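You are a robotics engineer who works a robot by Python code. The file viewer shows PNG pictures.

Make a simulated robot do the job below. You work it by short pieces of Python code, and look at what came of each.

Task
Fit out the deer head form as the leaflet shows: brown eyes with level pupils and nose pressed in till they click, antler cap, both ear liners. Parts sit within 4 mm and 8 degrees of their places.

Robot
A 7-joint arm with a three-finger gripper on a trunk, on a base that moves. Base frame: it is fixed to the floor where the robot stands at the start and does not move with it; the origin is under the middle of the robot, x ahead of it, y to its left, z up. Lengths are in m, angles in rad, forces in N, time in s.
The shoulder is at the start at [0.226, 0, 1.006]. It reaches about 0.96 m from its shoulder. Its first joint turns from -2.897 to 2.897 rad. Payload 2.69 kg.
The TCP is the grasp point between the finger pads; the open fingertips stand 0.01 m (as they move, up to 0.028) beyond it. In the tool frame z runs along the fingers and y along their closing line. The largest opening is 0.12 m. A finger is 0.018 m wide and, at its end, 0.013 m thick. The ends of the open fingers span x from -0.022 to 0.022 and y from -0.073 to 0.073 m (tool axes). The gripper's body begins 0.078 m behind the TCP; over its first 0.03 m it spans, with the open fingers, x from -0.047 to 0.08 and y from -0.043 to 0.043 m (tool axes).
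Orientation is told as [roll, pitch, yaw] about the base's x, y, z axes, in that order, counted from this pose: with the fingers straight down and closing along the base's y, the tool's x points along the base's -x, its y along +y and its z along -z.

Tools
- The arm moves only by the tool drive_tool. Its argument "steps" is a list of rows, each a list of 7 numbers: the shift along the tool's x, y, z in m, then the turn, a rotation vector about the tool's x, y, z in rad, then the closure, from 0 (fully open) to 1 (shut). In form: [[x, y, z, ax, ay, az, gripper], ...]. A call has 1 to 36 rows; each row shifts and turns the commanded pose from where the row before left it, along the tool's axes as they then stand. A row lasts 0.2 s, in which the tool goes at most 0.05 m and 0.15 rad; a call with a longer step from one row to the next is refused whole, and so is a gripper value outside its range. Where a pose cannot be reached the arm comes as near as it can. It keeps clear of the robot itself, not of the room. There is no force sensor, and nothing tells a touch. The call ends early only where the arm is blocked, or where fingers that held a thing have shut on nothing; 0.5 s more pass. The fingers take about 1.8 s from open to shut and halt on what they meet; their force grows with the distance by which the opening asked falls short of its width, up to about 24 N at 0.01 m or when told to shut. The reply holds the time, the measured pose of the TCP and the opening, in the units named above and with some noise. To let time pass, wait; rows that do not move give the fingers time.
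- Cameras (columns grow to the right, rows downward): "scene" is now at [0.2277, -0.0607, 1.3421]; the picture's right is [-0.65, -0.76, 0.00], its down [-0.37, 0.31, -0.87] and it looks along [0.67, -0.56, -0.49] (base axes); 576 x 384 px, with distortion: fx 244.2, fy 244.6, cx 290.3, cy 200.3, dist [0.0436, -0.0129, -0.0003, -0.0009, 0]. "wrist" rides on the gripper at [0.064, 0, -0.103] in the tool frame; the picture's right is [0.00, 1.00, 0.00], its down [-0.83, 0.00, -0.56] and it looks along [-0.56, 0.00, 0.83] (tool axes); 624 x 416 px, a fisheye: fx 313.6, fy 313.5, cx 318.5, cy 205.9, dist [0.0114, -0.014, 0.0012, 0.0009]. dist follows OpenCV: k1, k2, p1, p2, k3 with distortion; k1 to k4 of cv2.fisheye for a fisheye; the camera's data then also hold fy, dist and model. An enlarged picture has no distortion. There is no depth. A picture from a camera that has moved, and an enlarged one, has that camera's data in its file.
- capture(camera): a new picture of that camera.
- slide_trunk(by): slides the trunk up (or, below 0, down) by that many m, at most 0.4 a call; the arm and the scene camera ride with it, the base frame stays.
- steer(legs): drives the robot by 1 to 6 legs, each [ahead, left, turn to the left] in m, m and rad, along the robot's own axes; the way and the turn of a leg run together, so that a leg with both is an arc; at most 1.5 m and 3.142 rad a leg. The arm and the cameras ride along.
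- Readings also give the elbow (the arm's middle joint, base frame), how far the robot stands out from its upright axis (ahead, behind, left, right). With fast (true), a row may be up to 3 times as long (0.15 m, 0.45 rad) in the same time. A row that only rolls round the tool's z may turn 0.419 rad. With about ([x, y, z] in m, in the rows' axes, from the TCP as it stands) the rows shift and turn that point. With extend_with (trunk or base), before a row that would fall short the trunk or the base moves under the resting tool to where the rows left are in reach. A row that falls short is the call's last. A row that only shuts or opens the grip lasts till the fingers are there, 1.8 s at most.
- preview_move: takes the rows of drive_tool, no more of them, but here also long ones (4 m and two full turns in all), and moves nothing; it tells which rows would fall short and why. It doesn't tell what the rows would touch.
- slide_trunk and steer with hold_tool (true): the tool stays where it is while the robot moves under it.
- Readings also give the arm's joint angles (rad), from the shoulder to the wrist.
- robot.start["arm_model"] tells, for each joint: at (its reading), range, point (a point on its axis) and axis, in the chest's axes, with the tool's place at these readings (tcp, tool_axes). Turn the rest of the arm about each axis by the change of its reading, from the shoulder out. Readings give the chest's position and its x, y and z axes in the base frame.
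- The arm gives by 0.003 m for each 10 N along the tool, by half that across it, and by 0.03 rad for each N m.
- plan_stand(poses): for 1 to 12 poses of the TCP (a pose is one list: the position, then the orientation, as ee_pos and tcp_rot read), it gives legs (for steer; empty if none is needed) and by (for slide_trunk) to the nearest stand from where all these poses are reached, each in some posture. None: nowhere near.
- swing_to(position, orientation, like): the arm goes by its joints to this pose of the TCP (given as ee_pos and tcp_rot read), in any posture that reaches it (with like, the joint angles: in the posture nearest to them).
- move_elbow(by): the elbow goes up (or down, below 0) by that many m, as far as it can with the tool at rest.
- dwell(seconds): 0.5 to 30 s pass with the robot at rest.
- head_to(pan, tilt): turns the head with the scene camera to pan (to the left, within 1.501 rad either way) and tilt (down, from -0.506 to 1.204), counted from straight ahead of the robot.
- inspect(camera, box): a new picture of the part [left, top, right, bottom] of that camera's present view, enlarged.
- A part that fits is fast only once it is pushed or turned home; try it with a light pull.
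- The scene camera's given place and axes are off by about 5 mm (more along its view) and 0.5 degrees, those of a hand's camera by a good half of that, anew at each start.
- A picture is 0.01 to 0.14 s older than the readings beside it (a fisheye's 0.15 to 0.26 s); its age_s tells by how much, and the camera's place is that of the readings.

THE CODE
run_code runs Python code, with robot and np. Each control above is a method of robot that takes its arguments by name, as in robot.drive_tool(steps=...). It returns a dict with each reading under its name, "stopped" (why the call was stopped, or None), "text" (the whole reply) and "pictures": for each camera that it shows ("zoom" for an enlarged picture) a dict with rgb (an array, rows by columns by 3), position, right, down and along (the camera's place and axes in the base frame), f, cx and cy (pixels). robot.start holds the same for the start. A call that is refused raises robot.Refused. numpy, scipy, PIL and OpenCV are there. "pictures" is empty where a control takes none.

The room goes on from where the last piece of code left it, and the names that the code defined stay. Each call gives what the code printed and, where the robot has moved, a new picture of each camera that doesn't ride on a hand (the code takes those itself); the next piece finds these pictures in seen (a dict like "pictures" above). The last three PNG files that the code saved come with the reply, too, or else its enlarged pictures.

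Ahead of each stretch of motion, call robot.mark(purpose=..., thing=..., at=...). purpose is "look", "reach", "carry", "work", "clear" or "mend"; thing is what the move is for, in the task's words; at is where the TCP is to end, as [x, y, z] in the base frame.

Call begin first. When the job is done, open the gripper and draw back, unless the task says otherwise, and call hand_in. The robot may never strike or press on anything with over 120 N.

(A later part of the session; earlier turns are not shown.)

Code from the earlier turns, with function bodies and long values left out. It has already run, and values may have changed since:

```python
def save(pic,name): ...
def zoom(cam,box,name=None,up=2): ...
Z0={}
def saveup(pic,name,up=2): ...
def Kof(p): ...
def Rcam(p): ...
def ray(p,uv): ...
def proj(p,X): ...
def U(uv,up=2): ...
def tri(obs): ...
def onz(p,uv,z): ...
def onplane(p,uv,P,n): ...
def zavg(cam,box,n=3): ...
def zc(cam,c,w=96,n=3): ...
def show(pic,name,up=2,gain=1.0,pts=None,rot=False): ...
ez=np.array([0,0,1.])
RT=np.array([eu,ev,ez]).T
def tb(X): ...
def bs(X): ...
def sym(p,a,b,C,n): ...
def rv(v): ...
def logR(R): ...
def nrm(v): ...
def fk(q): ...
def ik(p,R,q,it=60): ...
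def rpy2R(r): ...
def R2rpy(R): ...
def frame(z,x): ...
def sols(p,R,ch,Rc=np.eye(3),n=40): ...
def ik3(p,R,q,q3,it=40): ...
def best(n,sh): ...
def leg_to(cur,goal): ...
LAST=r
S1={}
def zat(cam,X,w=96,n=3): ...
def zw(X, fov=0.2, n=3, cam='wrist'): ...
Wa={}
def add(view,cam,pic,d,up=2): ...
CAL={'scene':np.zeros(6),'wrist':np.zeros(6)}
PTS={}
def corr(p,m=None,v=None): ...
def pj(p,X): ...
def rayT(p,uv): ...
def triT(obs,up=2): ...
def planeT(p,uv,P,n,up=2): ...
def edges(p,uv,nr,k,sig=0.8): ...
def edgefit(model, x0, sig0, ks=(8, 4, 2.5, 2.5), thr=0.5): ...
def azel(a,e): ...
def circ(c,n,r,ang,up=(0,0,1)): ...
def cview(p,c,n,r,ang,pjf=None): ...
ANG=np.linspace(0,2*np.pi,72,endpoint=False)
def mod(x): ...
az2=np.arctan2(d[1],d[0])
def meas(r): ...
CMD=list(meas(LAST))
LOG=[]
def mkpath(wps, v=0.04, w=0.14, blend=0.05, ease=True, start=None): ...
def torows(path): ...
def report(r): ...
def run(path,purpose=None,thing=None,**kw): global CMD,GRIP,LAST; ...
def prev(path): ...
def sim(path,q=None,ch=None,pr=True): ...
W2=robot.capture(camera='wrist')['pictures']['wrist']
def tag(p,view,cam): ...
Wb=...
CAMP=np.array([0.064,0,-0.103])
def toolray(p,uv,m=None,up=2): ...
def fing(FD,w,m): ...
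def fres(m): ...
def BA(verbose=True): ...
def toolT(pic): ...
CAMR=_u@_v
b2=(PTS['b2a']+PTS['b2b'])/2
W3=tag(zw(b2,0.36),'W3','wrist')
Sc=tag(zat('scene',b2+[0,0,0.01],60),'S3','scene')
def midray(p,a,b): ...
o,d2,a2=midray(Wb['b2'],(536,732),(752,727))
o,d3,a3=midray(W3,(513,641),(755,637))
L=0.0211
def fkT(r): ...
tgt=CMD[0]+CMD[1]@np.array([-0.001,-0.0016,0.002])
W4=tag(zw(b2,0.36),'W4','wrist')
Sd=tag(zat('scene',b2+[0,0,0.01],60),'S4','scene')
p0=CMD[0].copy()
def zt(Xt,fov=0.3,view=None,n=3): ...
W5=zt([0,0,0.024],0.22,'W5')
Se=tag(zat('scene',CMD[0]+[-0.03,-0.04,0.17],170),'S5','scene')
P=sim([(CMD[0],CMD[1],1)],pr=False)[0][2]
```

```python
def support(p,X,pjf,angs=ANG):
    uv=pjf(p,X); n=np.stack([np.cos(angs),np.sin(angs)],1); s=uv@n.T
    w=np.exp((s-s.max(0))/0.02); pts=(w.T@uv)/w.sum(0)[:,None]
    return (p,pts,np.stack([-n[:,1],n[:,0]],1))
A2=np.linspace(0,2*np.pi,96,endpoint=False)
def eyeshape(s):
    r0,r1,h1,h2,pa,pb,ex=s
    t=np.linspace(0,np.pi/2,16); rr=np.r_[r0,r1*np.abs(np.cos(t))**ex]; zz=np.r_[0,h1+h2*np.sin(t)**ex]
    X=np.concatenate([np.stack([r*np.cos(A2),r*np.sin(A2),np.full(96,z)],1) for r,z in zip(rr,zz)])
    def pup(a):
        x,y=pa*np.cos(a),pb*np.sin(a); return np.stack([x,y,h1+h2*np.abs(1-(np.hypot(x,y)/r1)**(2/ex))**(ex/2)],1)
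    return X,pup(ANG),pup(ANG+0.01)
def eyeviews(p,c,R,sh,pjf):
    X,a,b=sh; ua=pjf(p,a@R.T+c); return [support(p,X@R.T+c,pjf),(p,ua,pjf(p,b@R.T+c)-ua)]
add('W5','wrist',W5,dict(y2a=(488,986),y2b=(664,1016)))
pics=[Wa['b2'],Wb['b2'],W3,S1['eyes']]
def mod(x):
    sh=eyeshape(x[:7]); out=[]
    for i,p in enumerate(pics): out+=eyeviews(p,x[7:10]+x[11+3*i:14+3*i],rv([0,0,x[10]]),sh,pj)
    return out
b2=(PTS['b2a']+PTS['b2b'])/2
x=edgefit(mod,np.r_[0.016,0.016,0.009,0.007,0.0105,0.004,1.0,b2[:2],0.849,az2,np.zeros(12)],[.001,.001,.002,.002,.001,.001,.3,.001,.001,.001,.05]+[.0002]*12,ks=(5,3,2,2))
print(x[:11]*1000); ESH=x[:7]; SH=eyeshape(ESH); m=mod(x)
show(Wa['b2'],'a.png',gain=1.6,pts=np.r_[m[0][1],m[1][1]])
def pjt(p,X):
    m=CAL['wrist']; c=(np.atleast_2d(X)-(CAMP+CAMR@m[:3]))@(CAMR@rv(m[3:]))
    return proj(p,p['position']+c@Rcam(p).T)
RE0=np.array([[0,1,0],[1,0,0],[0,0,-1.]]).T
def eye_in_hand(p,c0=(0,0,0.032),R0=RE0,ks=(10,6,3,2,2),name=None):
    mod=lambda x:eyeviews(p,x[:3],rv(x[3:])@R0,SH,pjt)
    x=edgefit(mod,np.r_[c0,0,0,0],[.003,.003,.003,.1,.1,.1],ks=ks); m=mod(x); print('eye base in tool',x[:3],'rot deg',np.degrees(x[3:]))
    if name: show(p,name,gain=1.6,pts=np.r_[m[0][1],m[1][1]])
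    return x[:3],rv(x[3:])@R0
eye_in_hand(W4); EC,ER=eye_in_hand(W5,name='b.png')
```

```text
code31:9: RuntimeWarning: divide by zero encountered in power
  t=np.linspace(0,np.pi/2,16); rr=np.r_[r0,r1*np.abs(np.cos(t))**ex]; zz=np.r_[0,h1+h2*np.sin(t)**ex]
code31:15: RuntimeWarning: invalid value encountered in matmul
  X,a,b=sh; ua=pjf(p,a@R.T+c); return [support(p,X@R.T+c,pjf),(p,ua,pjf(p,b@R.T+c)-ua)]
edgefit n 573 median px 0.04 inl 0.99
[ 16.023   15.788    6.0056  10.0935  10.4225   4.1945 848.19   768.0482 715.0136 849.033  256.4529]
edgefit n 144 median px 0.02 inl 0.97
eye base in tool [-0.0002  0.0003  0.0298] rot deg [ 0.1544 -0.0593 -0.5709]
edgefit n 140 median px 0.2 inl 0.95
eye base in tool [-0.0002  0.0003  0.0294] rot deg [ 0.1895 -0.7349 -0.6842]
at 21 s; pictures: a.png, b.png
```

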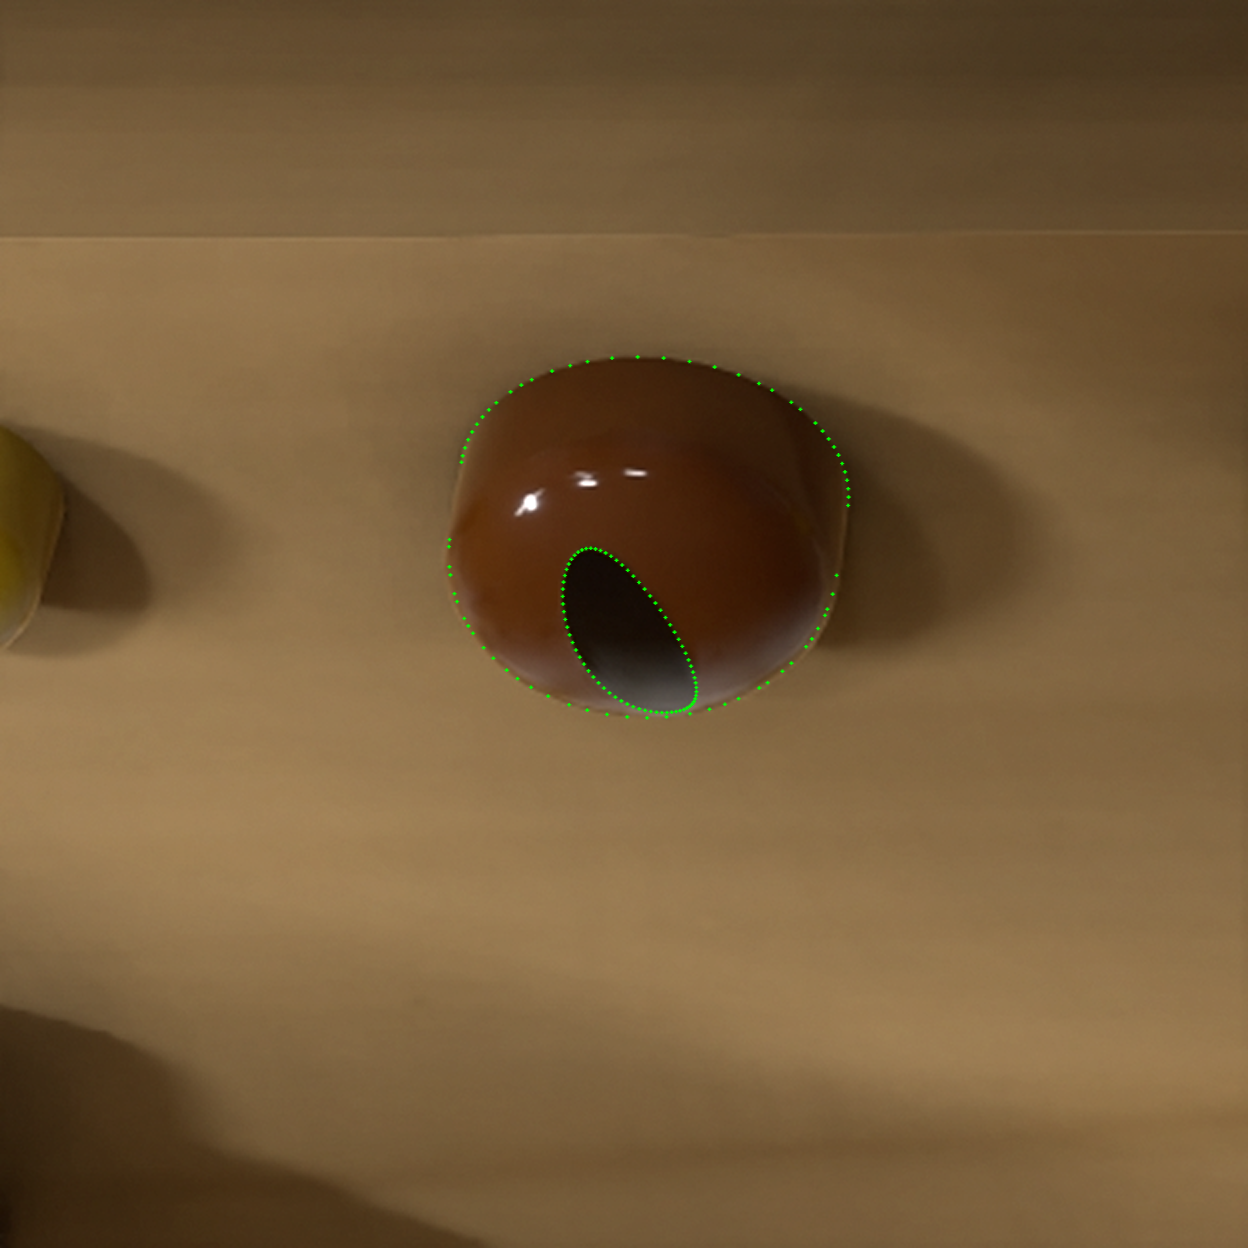

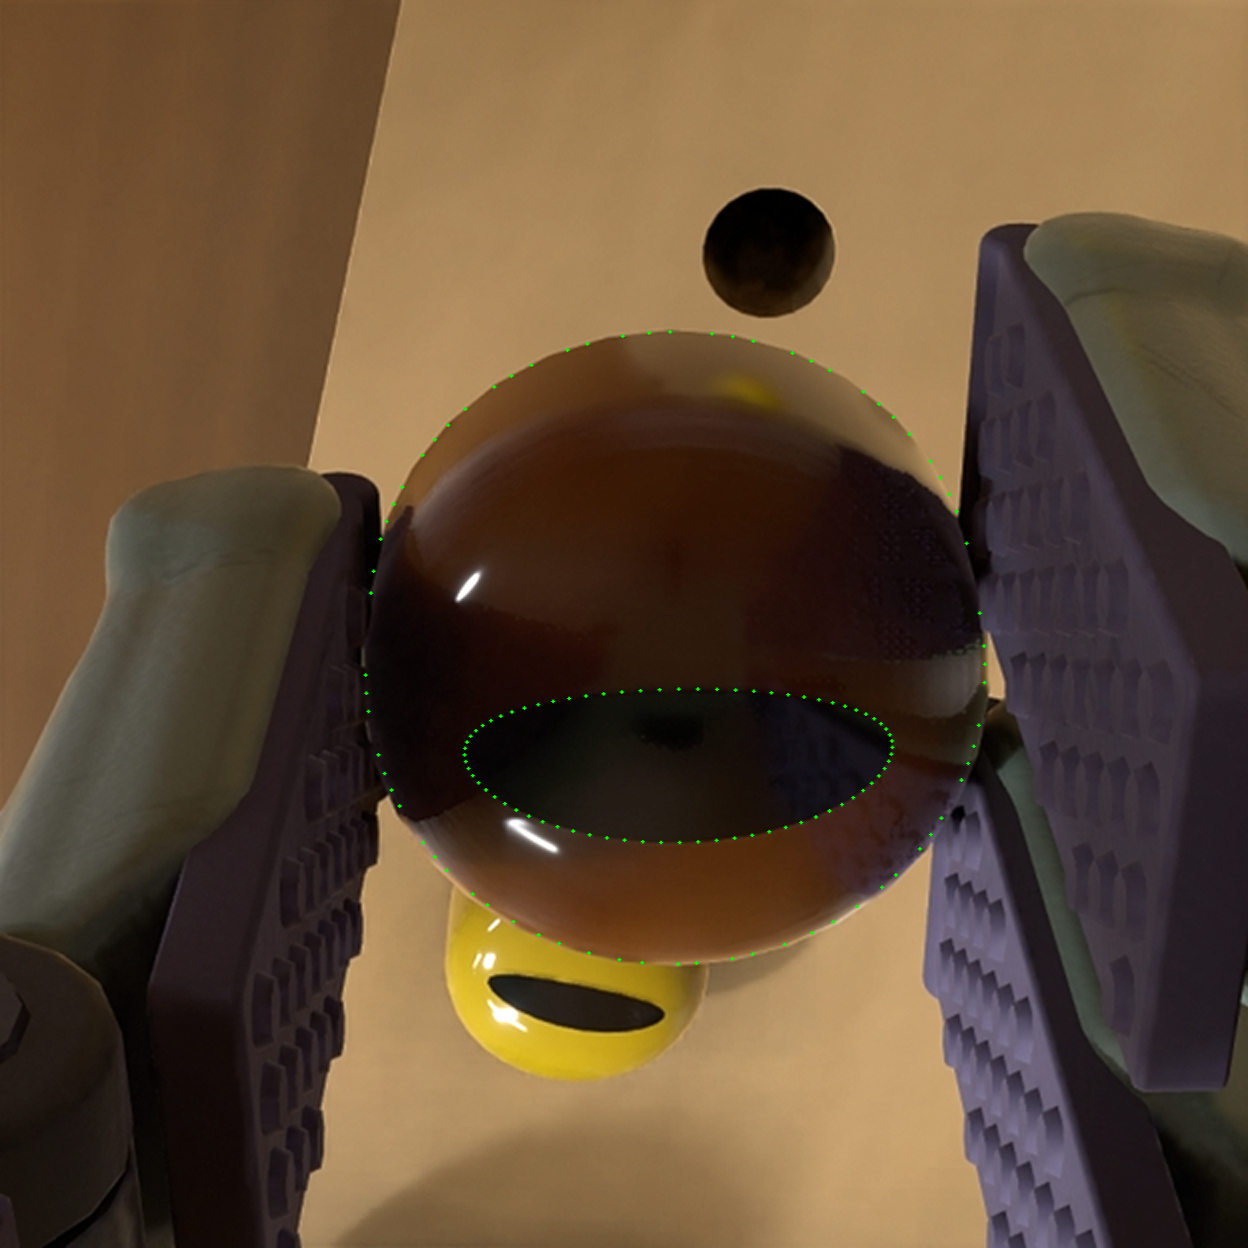

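```python
BIG=[]
for a,b in [((771,260),(433,100)),((729,280),(416,110)),((720,314),(407,131)),((757,394),(420,172)),((795,343),(440,147)),((701,365),(396,160)),((735,352),(413,155)),((793,410),(434,180))]:
    X,e=tri([(corr(Z0['full']),U(a)),(corr(S1['full']),b)]); print(tb(X),e); BIG.append(tb(X))
LF=[]
for a,b in [((371,253),(168,107)),((540,267),(283,110)),((352,381),(170,190))]:
    X,e=tri([(corr(Z0['full']),U(a)),(corr(S1['full']),b)]); print('leaf',tb(X),e); LF.append(tb(X))
def seg(a,b,r0,r1=None,n=8):
    r1=r0 if r1 is None else r1
    return [np.r_[np.array(a)+(np.array(b)-np.array(a))*t,r0+(r1-r0)*t] for t in np.linspace(0,1,n)]
OB={}
OB['big']=np.array(seg(BIG[6],BIG[0],.012,.003)+seg(BIG[5],BIG[1],.012,.003)+seg(BIG[5],BIG[2],.012,.003)+seg(BIG[5],BIG[3],.015,.003)+seg(BIG[5],BIG[6],.015)+seg(BIG[6],BIG[7],.018))
OB['leaf']=np.array([np.r_[LF[0]+(LF[1]-LF[0])*s+(LF[2]-LF[0])*t,0.003] for s in np.linspace(0,1,20) for t in np.linspace(0,1,14)])
OB['ant']=np.array(seg([0.865,0.628,0.87],[0.86,0.642,0.94],.012,.008)+seg([0.86,0.642,0.94],PTS['antL'],.008,.002)+seg([0.86,0.642,0.92],PTS['antLb'],.006,.002)+seg([0.865,0.598,0.87],[0.86,0.585,0.94],.012,.008)+seg([0.86,0.585,0.94],PTS['antR'],.008,.002)+seg([0.86,0.585,0.92],PTS['antRb'],.006,.002))
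for k in 'AB': OB['ear'+k]=np.array(seg(PTS[k+'_l'],PTS[k+'_t'],.005)+seg(PTS[k+'_r'],PTS[k+'_t'],.005)+seg(PTS[k+'_r'],PTS[k+'_rb'],.005)+seg(PTS[k+'_l'],PTS[k+'_rb']+[0,.028,0],.005))
vc_=0.414
OB['head']=np.array(seg([0.808,vc_,0.942],[0.87,vc_,0.955],.027,.036)+seg([0.87,vc_,0.955],[0.96,vc_,0.972],.036,.058)+seg([0.96,vc_,0.972],[1.02,vc_,0.98],.058,.058)+seg([1.02,vc_,0.98],[1.04,vc_,0.85],.055,.07)+[[1.035,vc_-.05,1.02,.022],[1.035,vc_+.05,1.02,.022]])
def boxd(X,lo,hi):
    d=np.maximum(np.array(lo)-X,X-np.array(hi)); return np.linalg.norm(np.maximum(d,0),axis=1)+np.minimum(d.max(1),0)
def capd(X,a,b,r):
    t=np.clip((X-a)@(b-a)/np.dot(b-a,b-a),0,1); return np.linalg.norm(X-a-t[:,None]*(b-a),axis=1)-r
def clear(p,R,g,P=None,skip=(),w=None):
    w=(max(0.12*(1-g),0.03) if w is None else w)/2; out={}
    for k,O in OB.items():
        if k in skip: continue
        X=O[:,:3]; T=(X-p)@R
        D={'fing':np.minimum(boxd(T,[-.022,w,-.04],[.022,w+.018,.028]),boxd(T,[-.011,-w-.018,-.04],[.011,-w,.028])),
           'prox':boxd(T,[-.022,-.04,-.08],[.022,.04,-.04]),'body':boxd(T,[-.031,-.043,-.135],[.031,.043,-.078]),'box':boxd(T,[-.047,-.02,-.135],[-.03,.02,-.08]),
           'cam':boxd(T,[.03,-.016,-.14],[.085,.016,-.088]),'wr':capd(T,np.array([0,0,-.14]),np.array([0,0,-.2]),.04),'j6':np.linalg.norm(T-[0,0,-.235],axis=1)-.054}
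        if P is not None: D['fore']=capd(X,P[3],P[5],.038); D['elb']=np.linalg.norm(X-P[3],axis=1)-.075
        n=min(D,key=lambda n:(D[n]-O[:,3]).min()); out[k]=(round(float((D[n]-O[:,3]).min()),3),n)
    return out
def check(path,skip=(),**kw):
    for (p,R,g),(q,ok,P) in zip(path,sim(path,pr=False,**kw)):
        c=clear(p,R,g,P,skip); ks=sorted(c,key=lambda k:c[k][0])[:2]
        print(p.round(3),'' if ok else 'NOIK',q.round(2),'el',P[3].round(2),[(k,)+c[k] for k in ks])
nL=azel(np.radians(-115.65-0.1),np.radians(11.1)); nR=azel(np.radians(115.65-0.1),np.radians(11.1))
ReL=frame(-nL,ez)@rv([0,0,np.radians(0.6)]); EC=np.array([-0.0002,0.0003,0.0297])
def eyepose(c,n,R,gap): return c+n*gap-R@EC
def slerp(A,B,t): return A@rv(t*logR(A.T@B))
pre=eyepose(PTS['eL'],nL,ReL,0.055)
path=mkpath([([0.75,0.66,1.04],slerp(CMD[1],ReL,0.12),None),([0.82,0.36,1.06],slerp(CMD[1],ReL,0.72),None),(pre+[-0.01,0,0.04],slerp(CMD[1],ReL,0.93),None),(pre,ReL,None)],v=0.045,blend=0.06)
check(path); prev(path)
check([(eyepose(PTS['eL'],nL,ReL,g),ReL,1) for g in (0.03,0)],q=sim(path,pr=False)[-1][0])
print('right eye',[clear(eyepose(PTS['eR'],nR,frame(-nR,ez),g),frame(-nR,ez),1)['ant'] for g in (0.055,0.03,0.015,0)])
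```

```text
[1.0529 0.082  1.1528] [0.0023, 0.0023]
[1.0016 0.1434 1.1333] [0.0022, 0.0022]
[1.006  0.1493 1.0728] [0.0008, 0.0008]
[1.0138 0.0649 0.9303] [0.0022, 0.0022]
[1.039  0.0188 1.0166] [0.0048, 0.0048]
[0.9786 0.168  0.9893] [0.0019, 0.0019]
[0.9927 0.1159 1.0076] [0.0043, 0.0043]
[ 1.0389 -0.0044  0.8907] [0.0013, 0.0013]
leaf [1.1762 0.9586 1.0817] [0.0002, 0.0002]
leaf [1.1766 0.5363 1.0823] [0.0002, 0.0002]
leaf [1.0159 0.9532 0.8237] [0.0002, 0.0002]
[0.756 0.703 0.966]  [ 0.31  1.9  -1.44  1.4  -1.25  1.71 -0.66] el [0.58 0.39 1.13] [('ant', 0.055, 'fing'), ('earA', 0.183, 'elb')]
[0.753 0.68  1.003]  [ 0.4   1.93 -1.37  1.42 -1.2   1.72 -0.66] el [0.57 0.36 1.14] [('ant', 0.047, 'fing'), ('earA', 0.186, 'elb')]
[0.755 0.648 1.032]  [ 0.51  1.93 -1.28  1.46 -1.16  1.7  -0.67] el [0.55 0.32 1.14] [('ant', 0.051, 'fing'), ('earA', 0.186, 'elb')]
[0.762 0.607 1.043]  [ 0.65  1.88 -1.21  1.5  -1.13  1.65 -0.69] el [0.53 0.28 1.13] [('ant', 0.052, 'fing'), ('head', 0.168, 'fing')]
[0.772 0.565 1.046]  [ 0.76  1.81 -1.15  1.52 -1.12  1.6  -0.72] el [0.52 0.24 1.11] [('ant', 0.047, 'fing'), ('head', 0.13, 'fing')]
[0.782 0.523 1.049]  [ 0.86  1.74 -1.11  1.52 -1.1   1.57 -0.76] el [0.5  0.21 1.08] [('ant', 0.065, 'fing'), ('head', 0.094, 'fing')]
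[0.792 0.481 1.052]  [ 0.94  1.67 -1.07  1.5  -1.07  1.55 -0.81] el [0.48 0.19 1.06] [('head', 0.063, 'fing'), ('ant', 0.093, 'fing')]
[0.802 0.438 1.055]  [ 1.    1.61 -1.03  1.45 -1.04  1.53 -0.86] el [0.46 0.17 1.04] [('head', 0.043, 'fing'), ('earA', 0.11, 'box')]
[0.812 0.396 1.057]  [ 1.04  1.55 -0.99  1.38 -1.01  1.53 -0.92] el [0.45 0.16 1.02] [('head', 0.039, 'fing'), ('earA', 0.074, 'box')]
[0.828 0.356 1.057]  [ 1.05  1.5  -0.96  1.28 -0.98  1.52 -0.97] el [0.45 0.16 1.  ] [('earA', 0.047, 'box'), ('head', 0.05, 'fing')]
[0.851 0.321 1.054]  [ 1.02  1.46 -0.93  1.13 -0.95  1.51 -1.04] el [0.45 0.17 0.99] [('earA', 0.043, 'body'), ('earB', 0.058, 'box')]
[0.876 0.291 1.045]  [ 0.99  1.43 -0.9   0.98 -0.91  1.5  -1.1 ] el [0.47 0.17 0.98] [('earB', 0.039, 'box'), ('earA', 0.046, 'body')]
[0.888 0.282 1.024]  [ 0.97  1.37 -0.89  0.95 -0.9   1.47 -1.14] el [0.47 0.18 0.96] [('earB', 0.019, 'body'), ('earA', 0.048, 'body')]
[0.892 0.282 1.009]  [ 0.98  1.33 -0.88  0.96 -0.89  1.44 -1.15] el [0.46 0.18 0.94] [('earB', 0.017, 'body'), ('earA', 0.049, 'body')]
every row is in reach
[0.902 0.304 1.004]  [ 0.95  1.32 -0.9   0.99 -0.91  1.4  -1.13] el [0.47 0.19 0.94] [('earB', 0.022, 'wr'), ('head', 0.035, 'fing')]
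[0.915 0.331 0.998]  [ 0.92  1.3  -0.91  1.01 -0.92  1.35 -1.12] el [0.48 0.19 0.93] [('earB', -0.001, 'fore'), ('head', 0.006, 'fing')]
right eye [(0.004, 'box'), (0.004, 'box'), (0.007, 'body'), (0.007, 'body')]
at 21 s; pictures: scene
```

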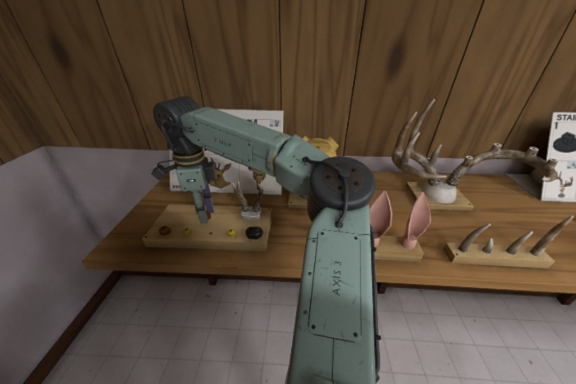

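```python
path=mkpath([([0.75,0.66,1.04],slerp(CMD[1],ReL,0.12),None),([0.82,0.36,1.07],slerp(CMD[1],ReL,0.72),None),(pre+[0.0,0,0.04],slerp(CMD[1],ReL,0.93),None),(pre,ReL,None)],v=0.04,blend=0.06)
run(path,'carry','brown eye')
W6=zt([0,0,0.045],0.27,'W6'); show(W6,'a.png',gain=1.6,pts=pj(W6,circ(PTS['eL'],nL,0.02,ANG)))
Sf=tag(zat('scene',PTS['eL']+0.04*nL,60),'S6','scene'); show(Sf,'b.png',gain=1.4)
W6f=tag(robot.capture(camera='wrist')['pictures']['wrist'],'W6','wrist'); show(W6f,'c.png',gain=1.4)
```

```text
t 24.0 stopped None | tcp [0.8908 0.2842 1.008 ] err mm [-1.   2.  -1.1] mrad [-4.7 -0.8  0.1] grip 0.0308 
  q [0.977, 1.318, -0.869, 0.976, -0.915, 1.442, -1.136] elbow [0.4643 0.1813 0.9388] chest [0.1435 0.4587 1.0058]
at 24 s; pictures: scene, a.png, b.png, c.png
```

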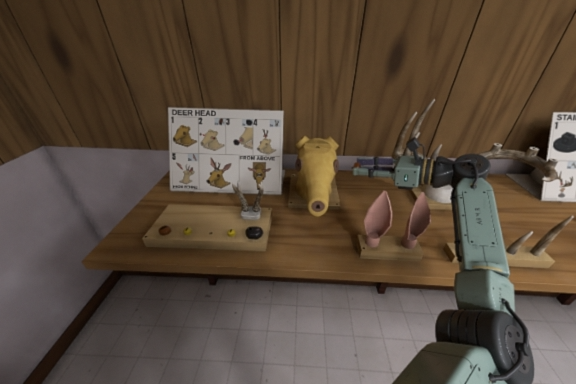

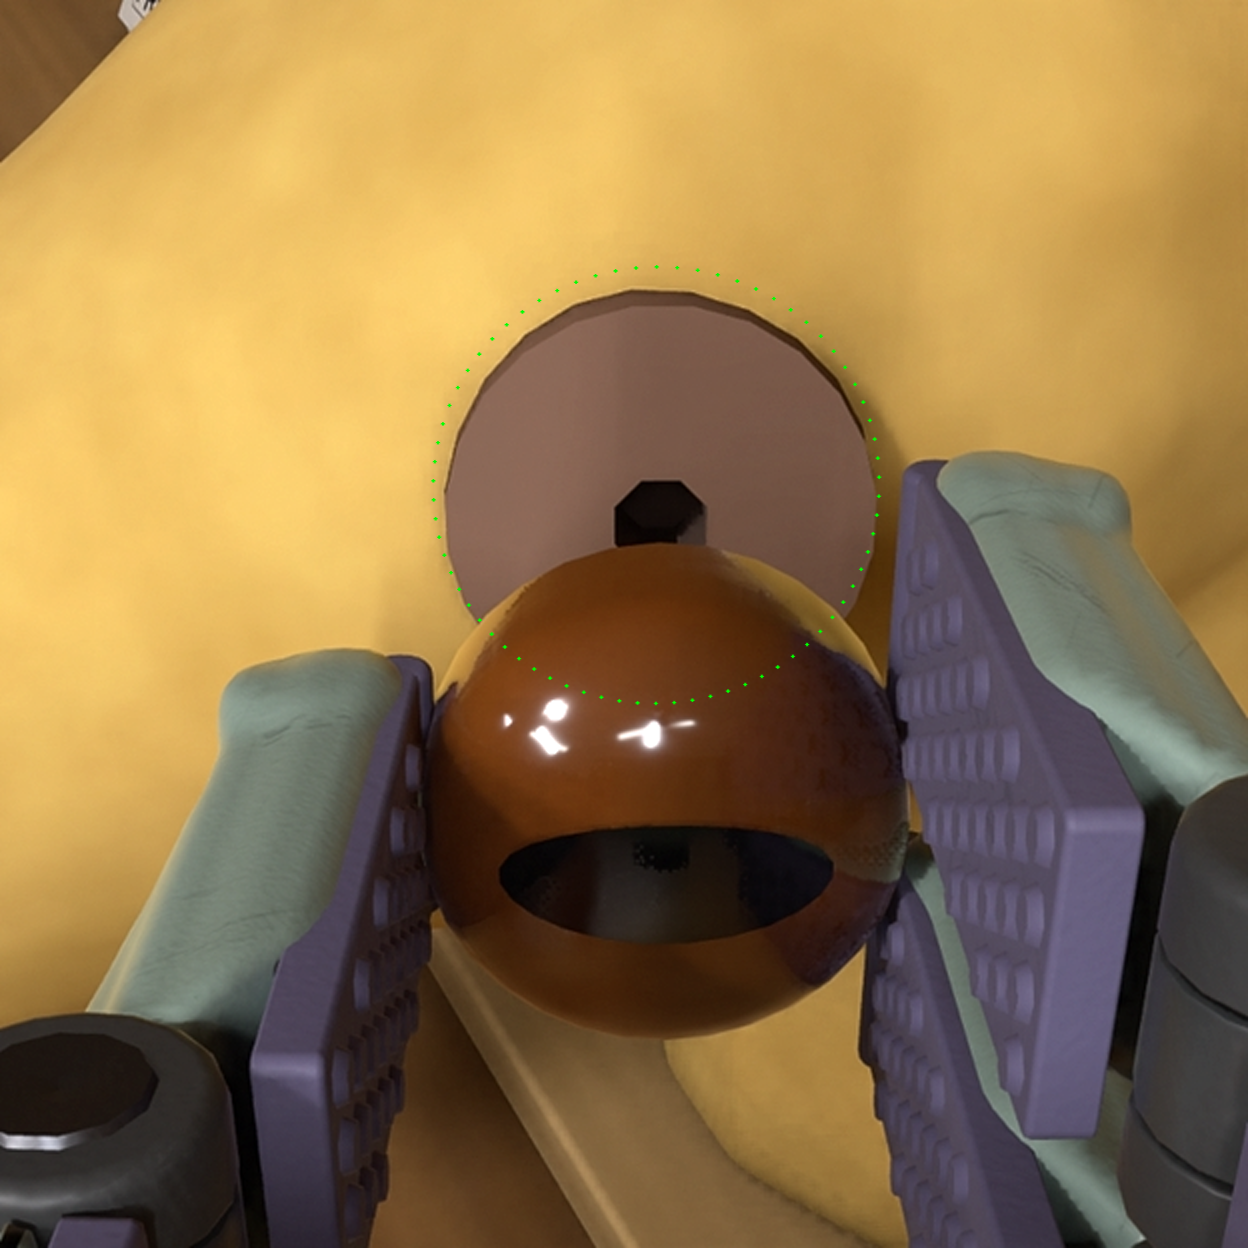

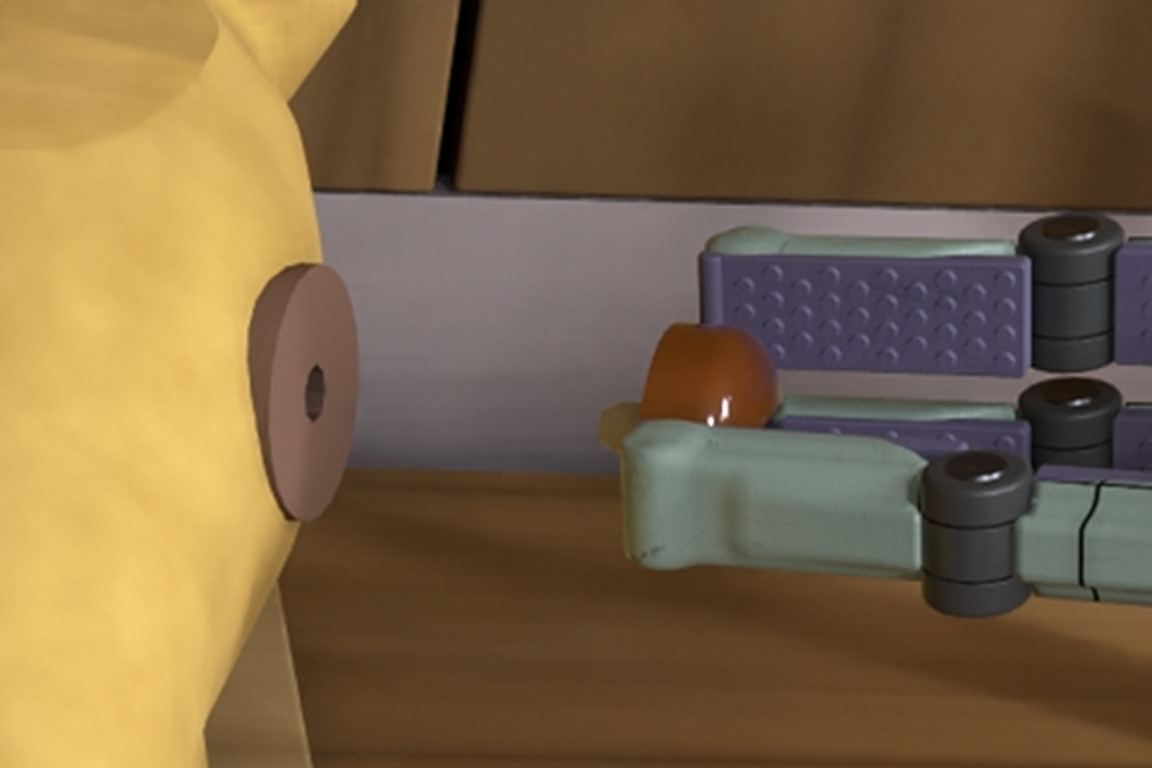

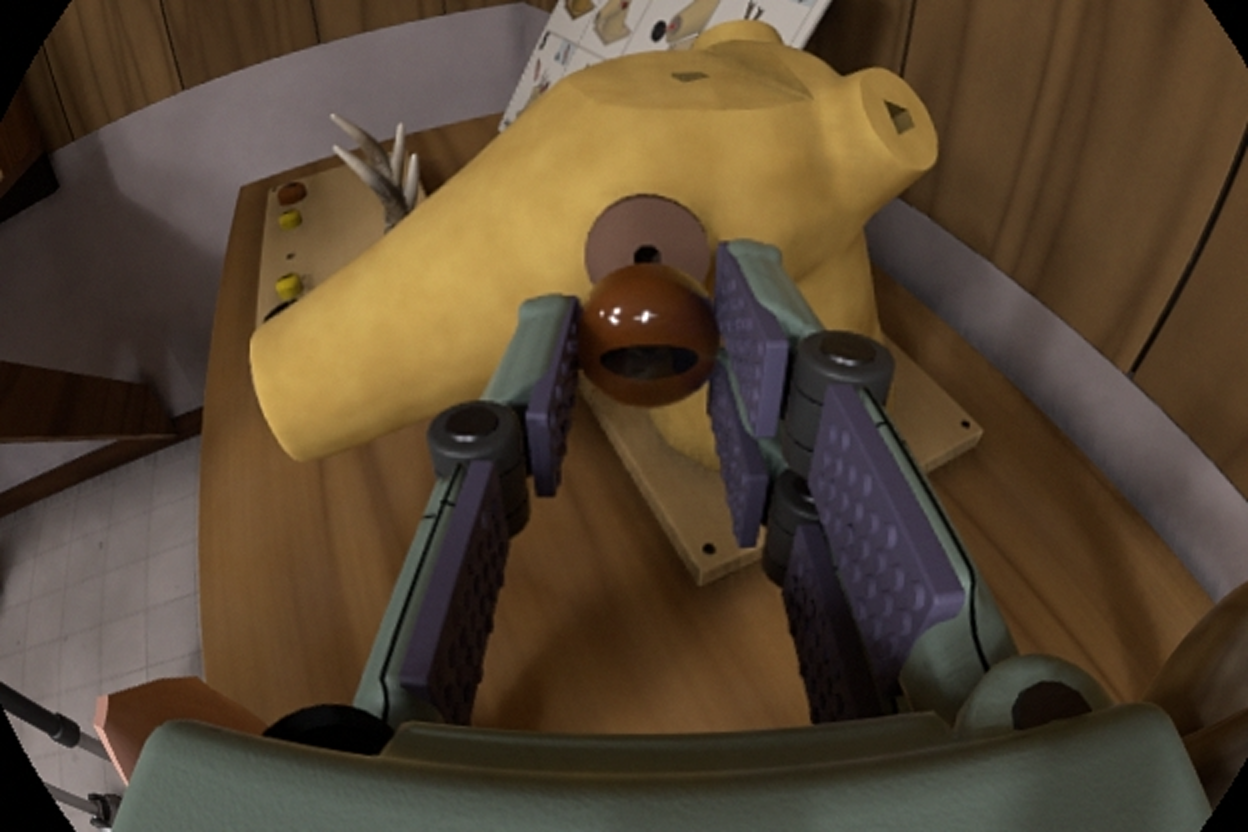

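```python
Wc={'top':tag(zw([1.005,0.385,1.03],0.24),'W6','wrist'),'ant':tag(zw([0.80,0.64,0.93],0.17),'W6','wrist'),'board':tag(zw([1.03,0.333,0.835],0.27),'W6','wrist'),'ear':tag(zw([1.037,0.358,1.027],0.11),'W6','wrist')}
Sg={'top':tag(zat('scene',[0.97,0.414,1.01],66),'S6','scene'),'nose':tag(zat('scene',[0.80,0.414,0.95],66),'S6','scene'),'cap':tag(zat('scene',[0.82,0.63,0.89],96),'S6','scene'),'leaf':tag(zat('scene',[1.05,0.68,0.88],76),'S6','scene'),'leaf2':tag(zat('scene',[1.12,0.66,0.99],66),'S6','scene'),'leaf3':tag(zat('scene',[1.05,0.87,0.88],60),'S6','scene')}
show(Wc['top'],'a.png',gain=1.4); show(Wc['ant'],'b.png',gain=1.6); show(Wc['board'],'c.png',gain=1.6)
```

```text
at 24 s; pictures: a.png, b.png, c.png
```

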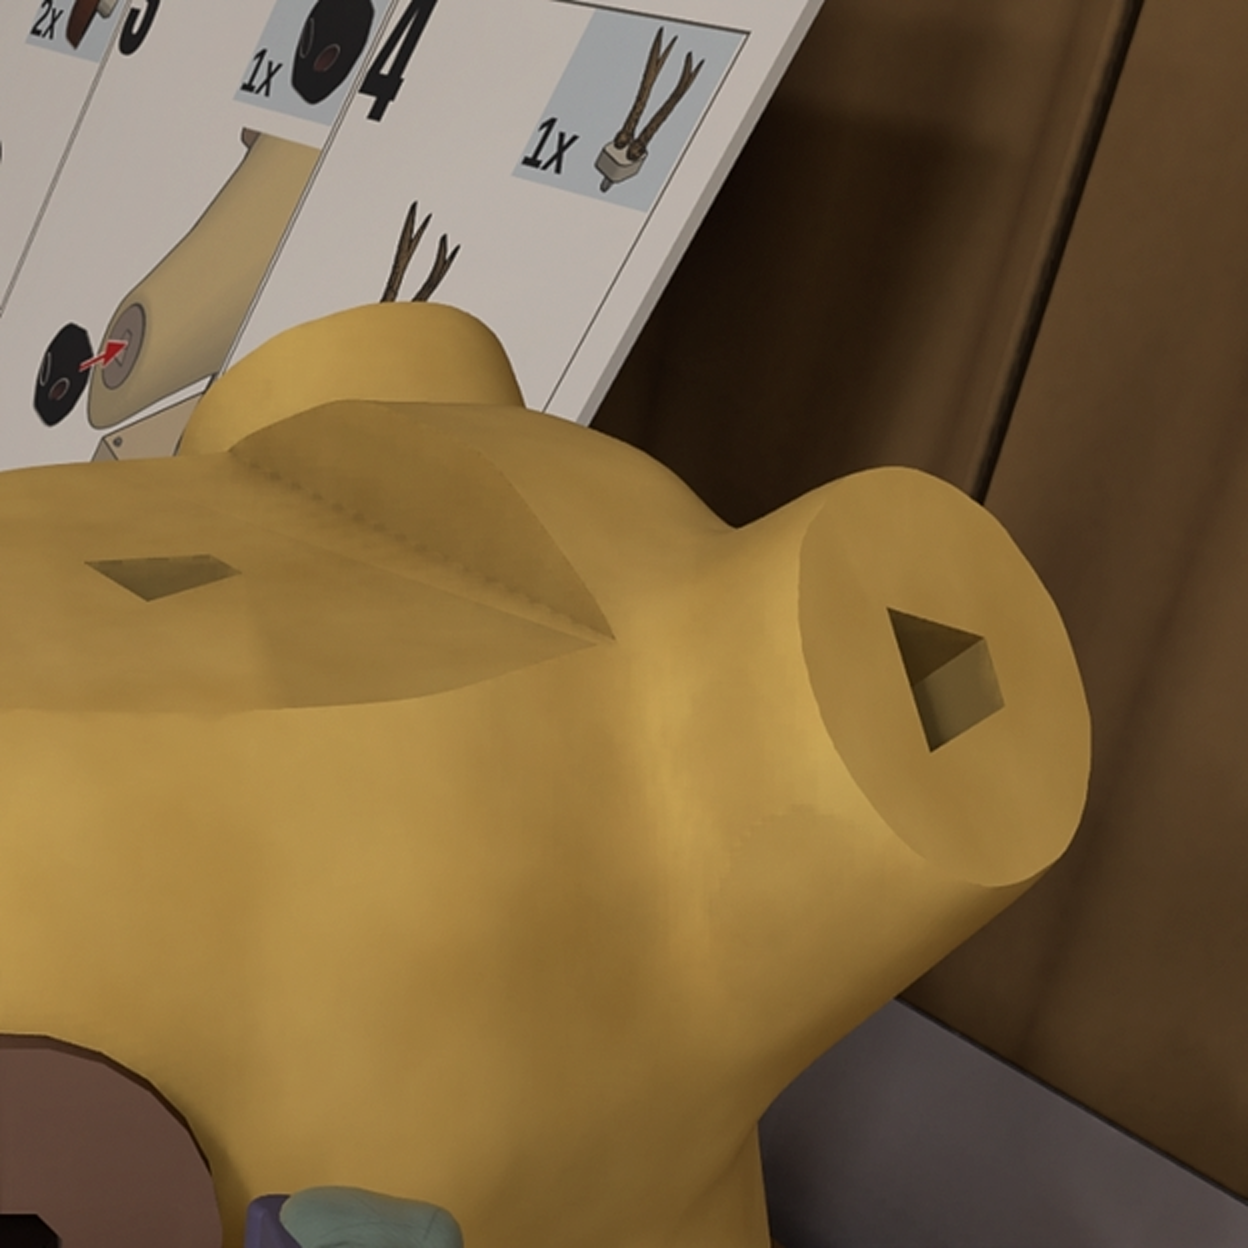

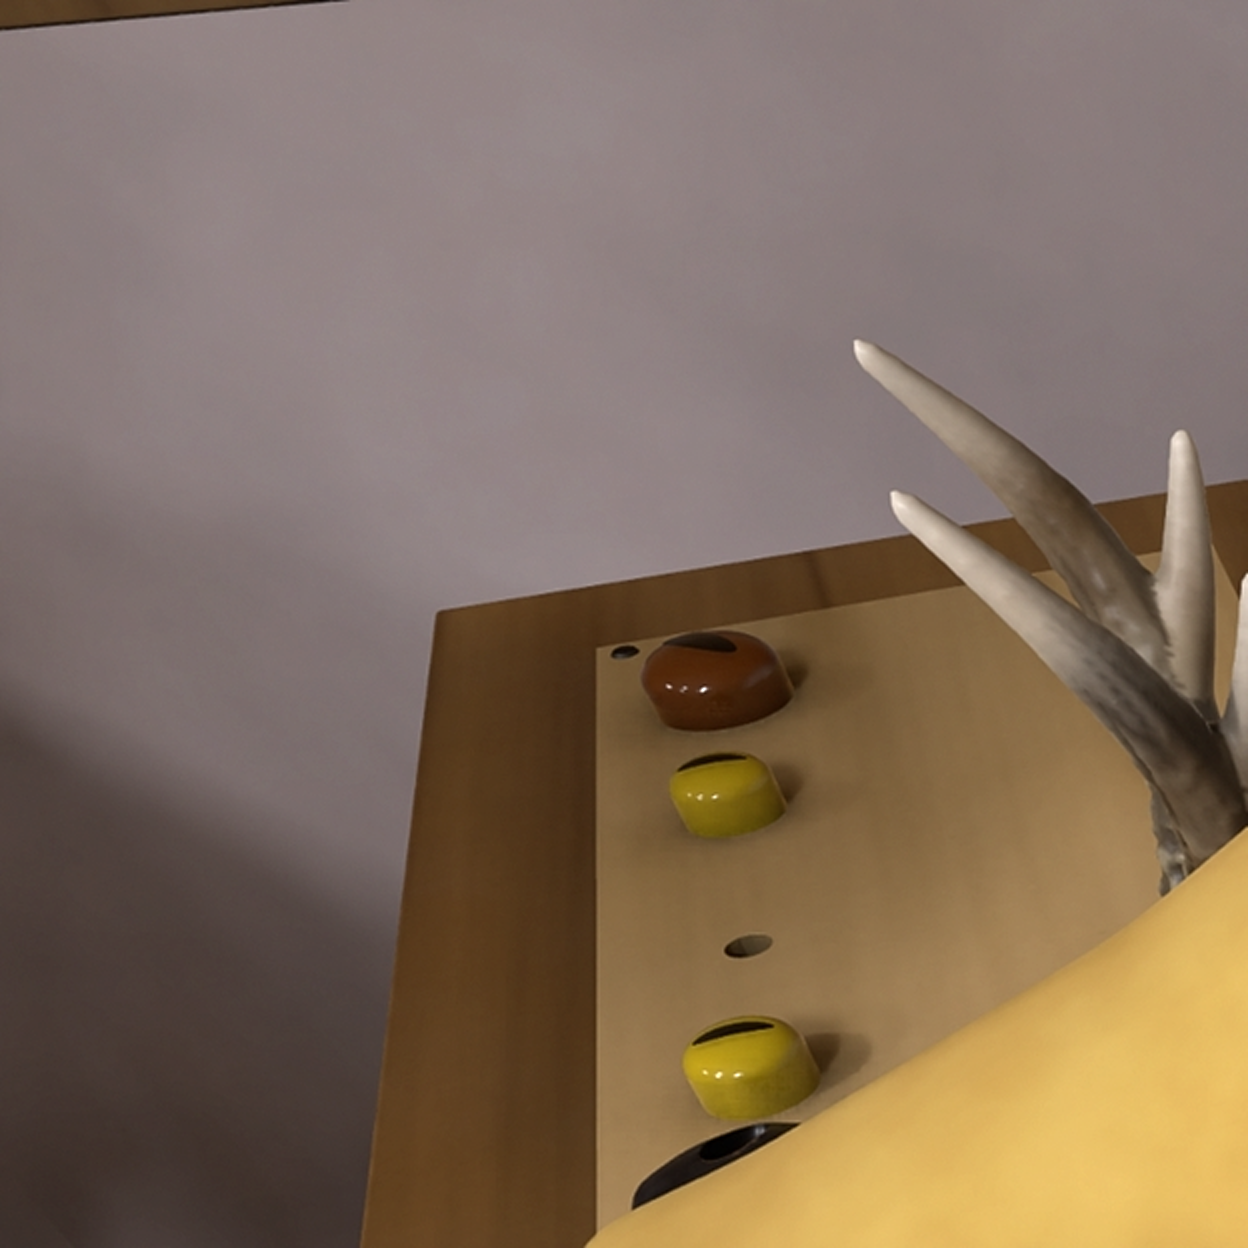

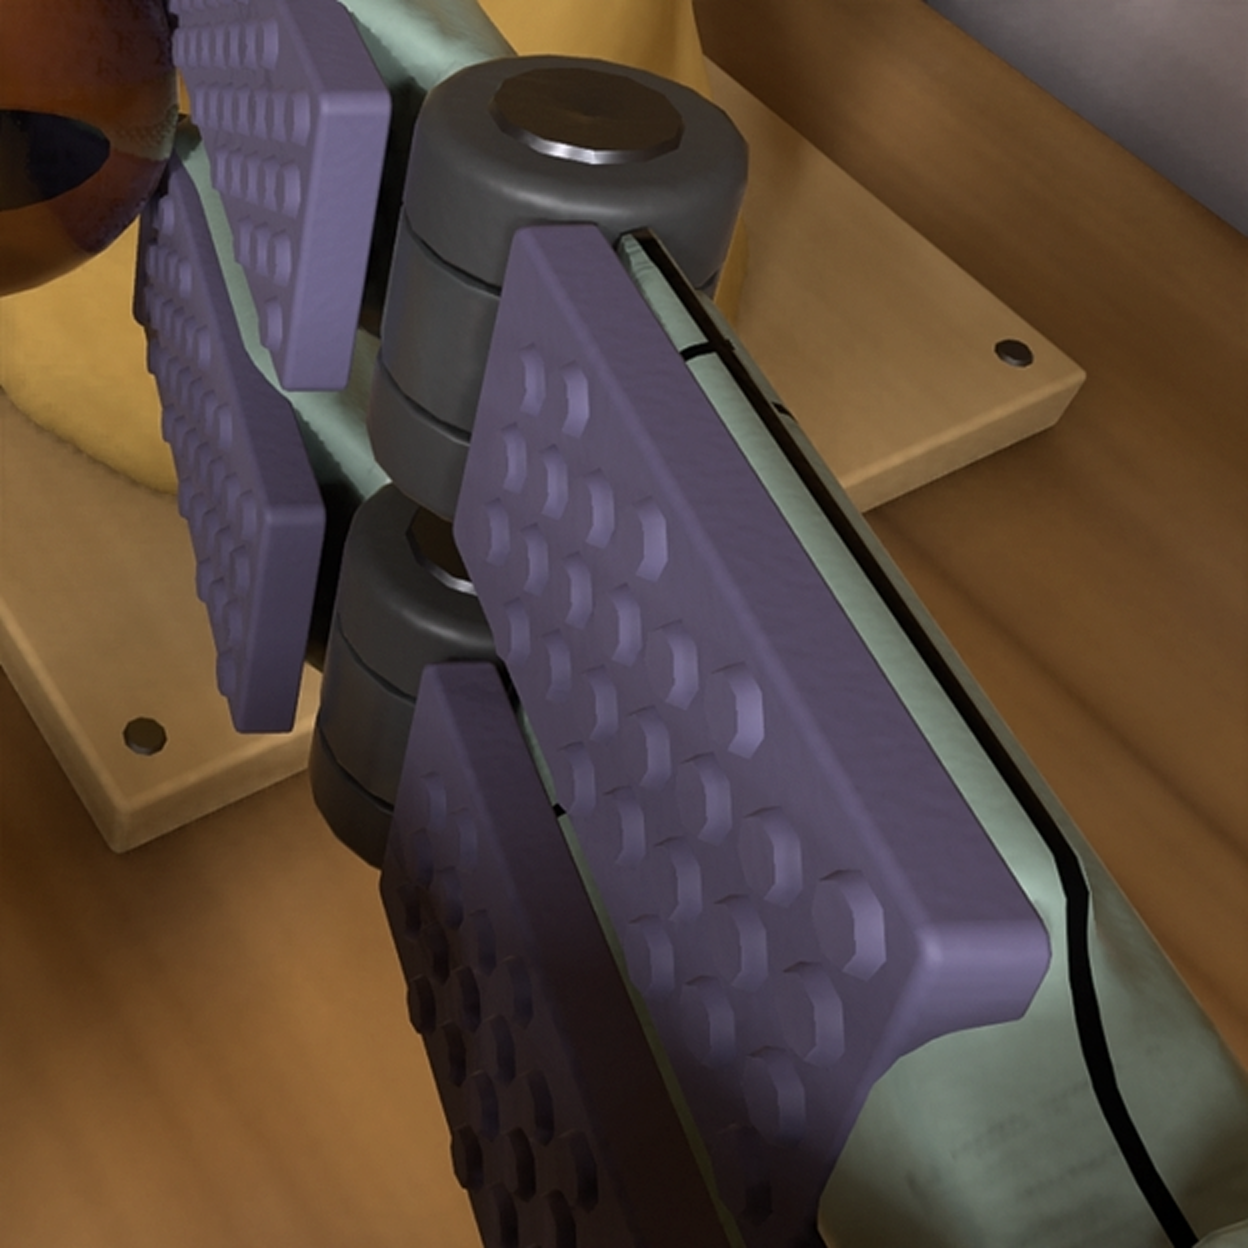

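```python
show(Sg['nose'],'a.png',gain=1.4); show(Sg['cap'],'b.png',gain=1.4); show(Sg['leaf'],'c.png',gain=1.4)
```

```text
at 24 s; pictures: a.png, b.png, c.png
```

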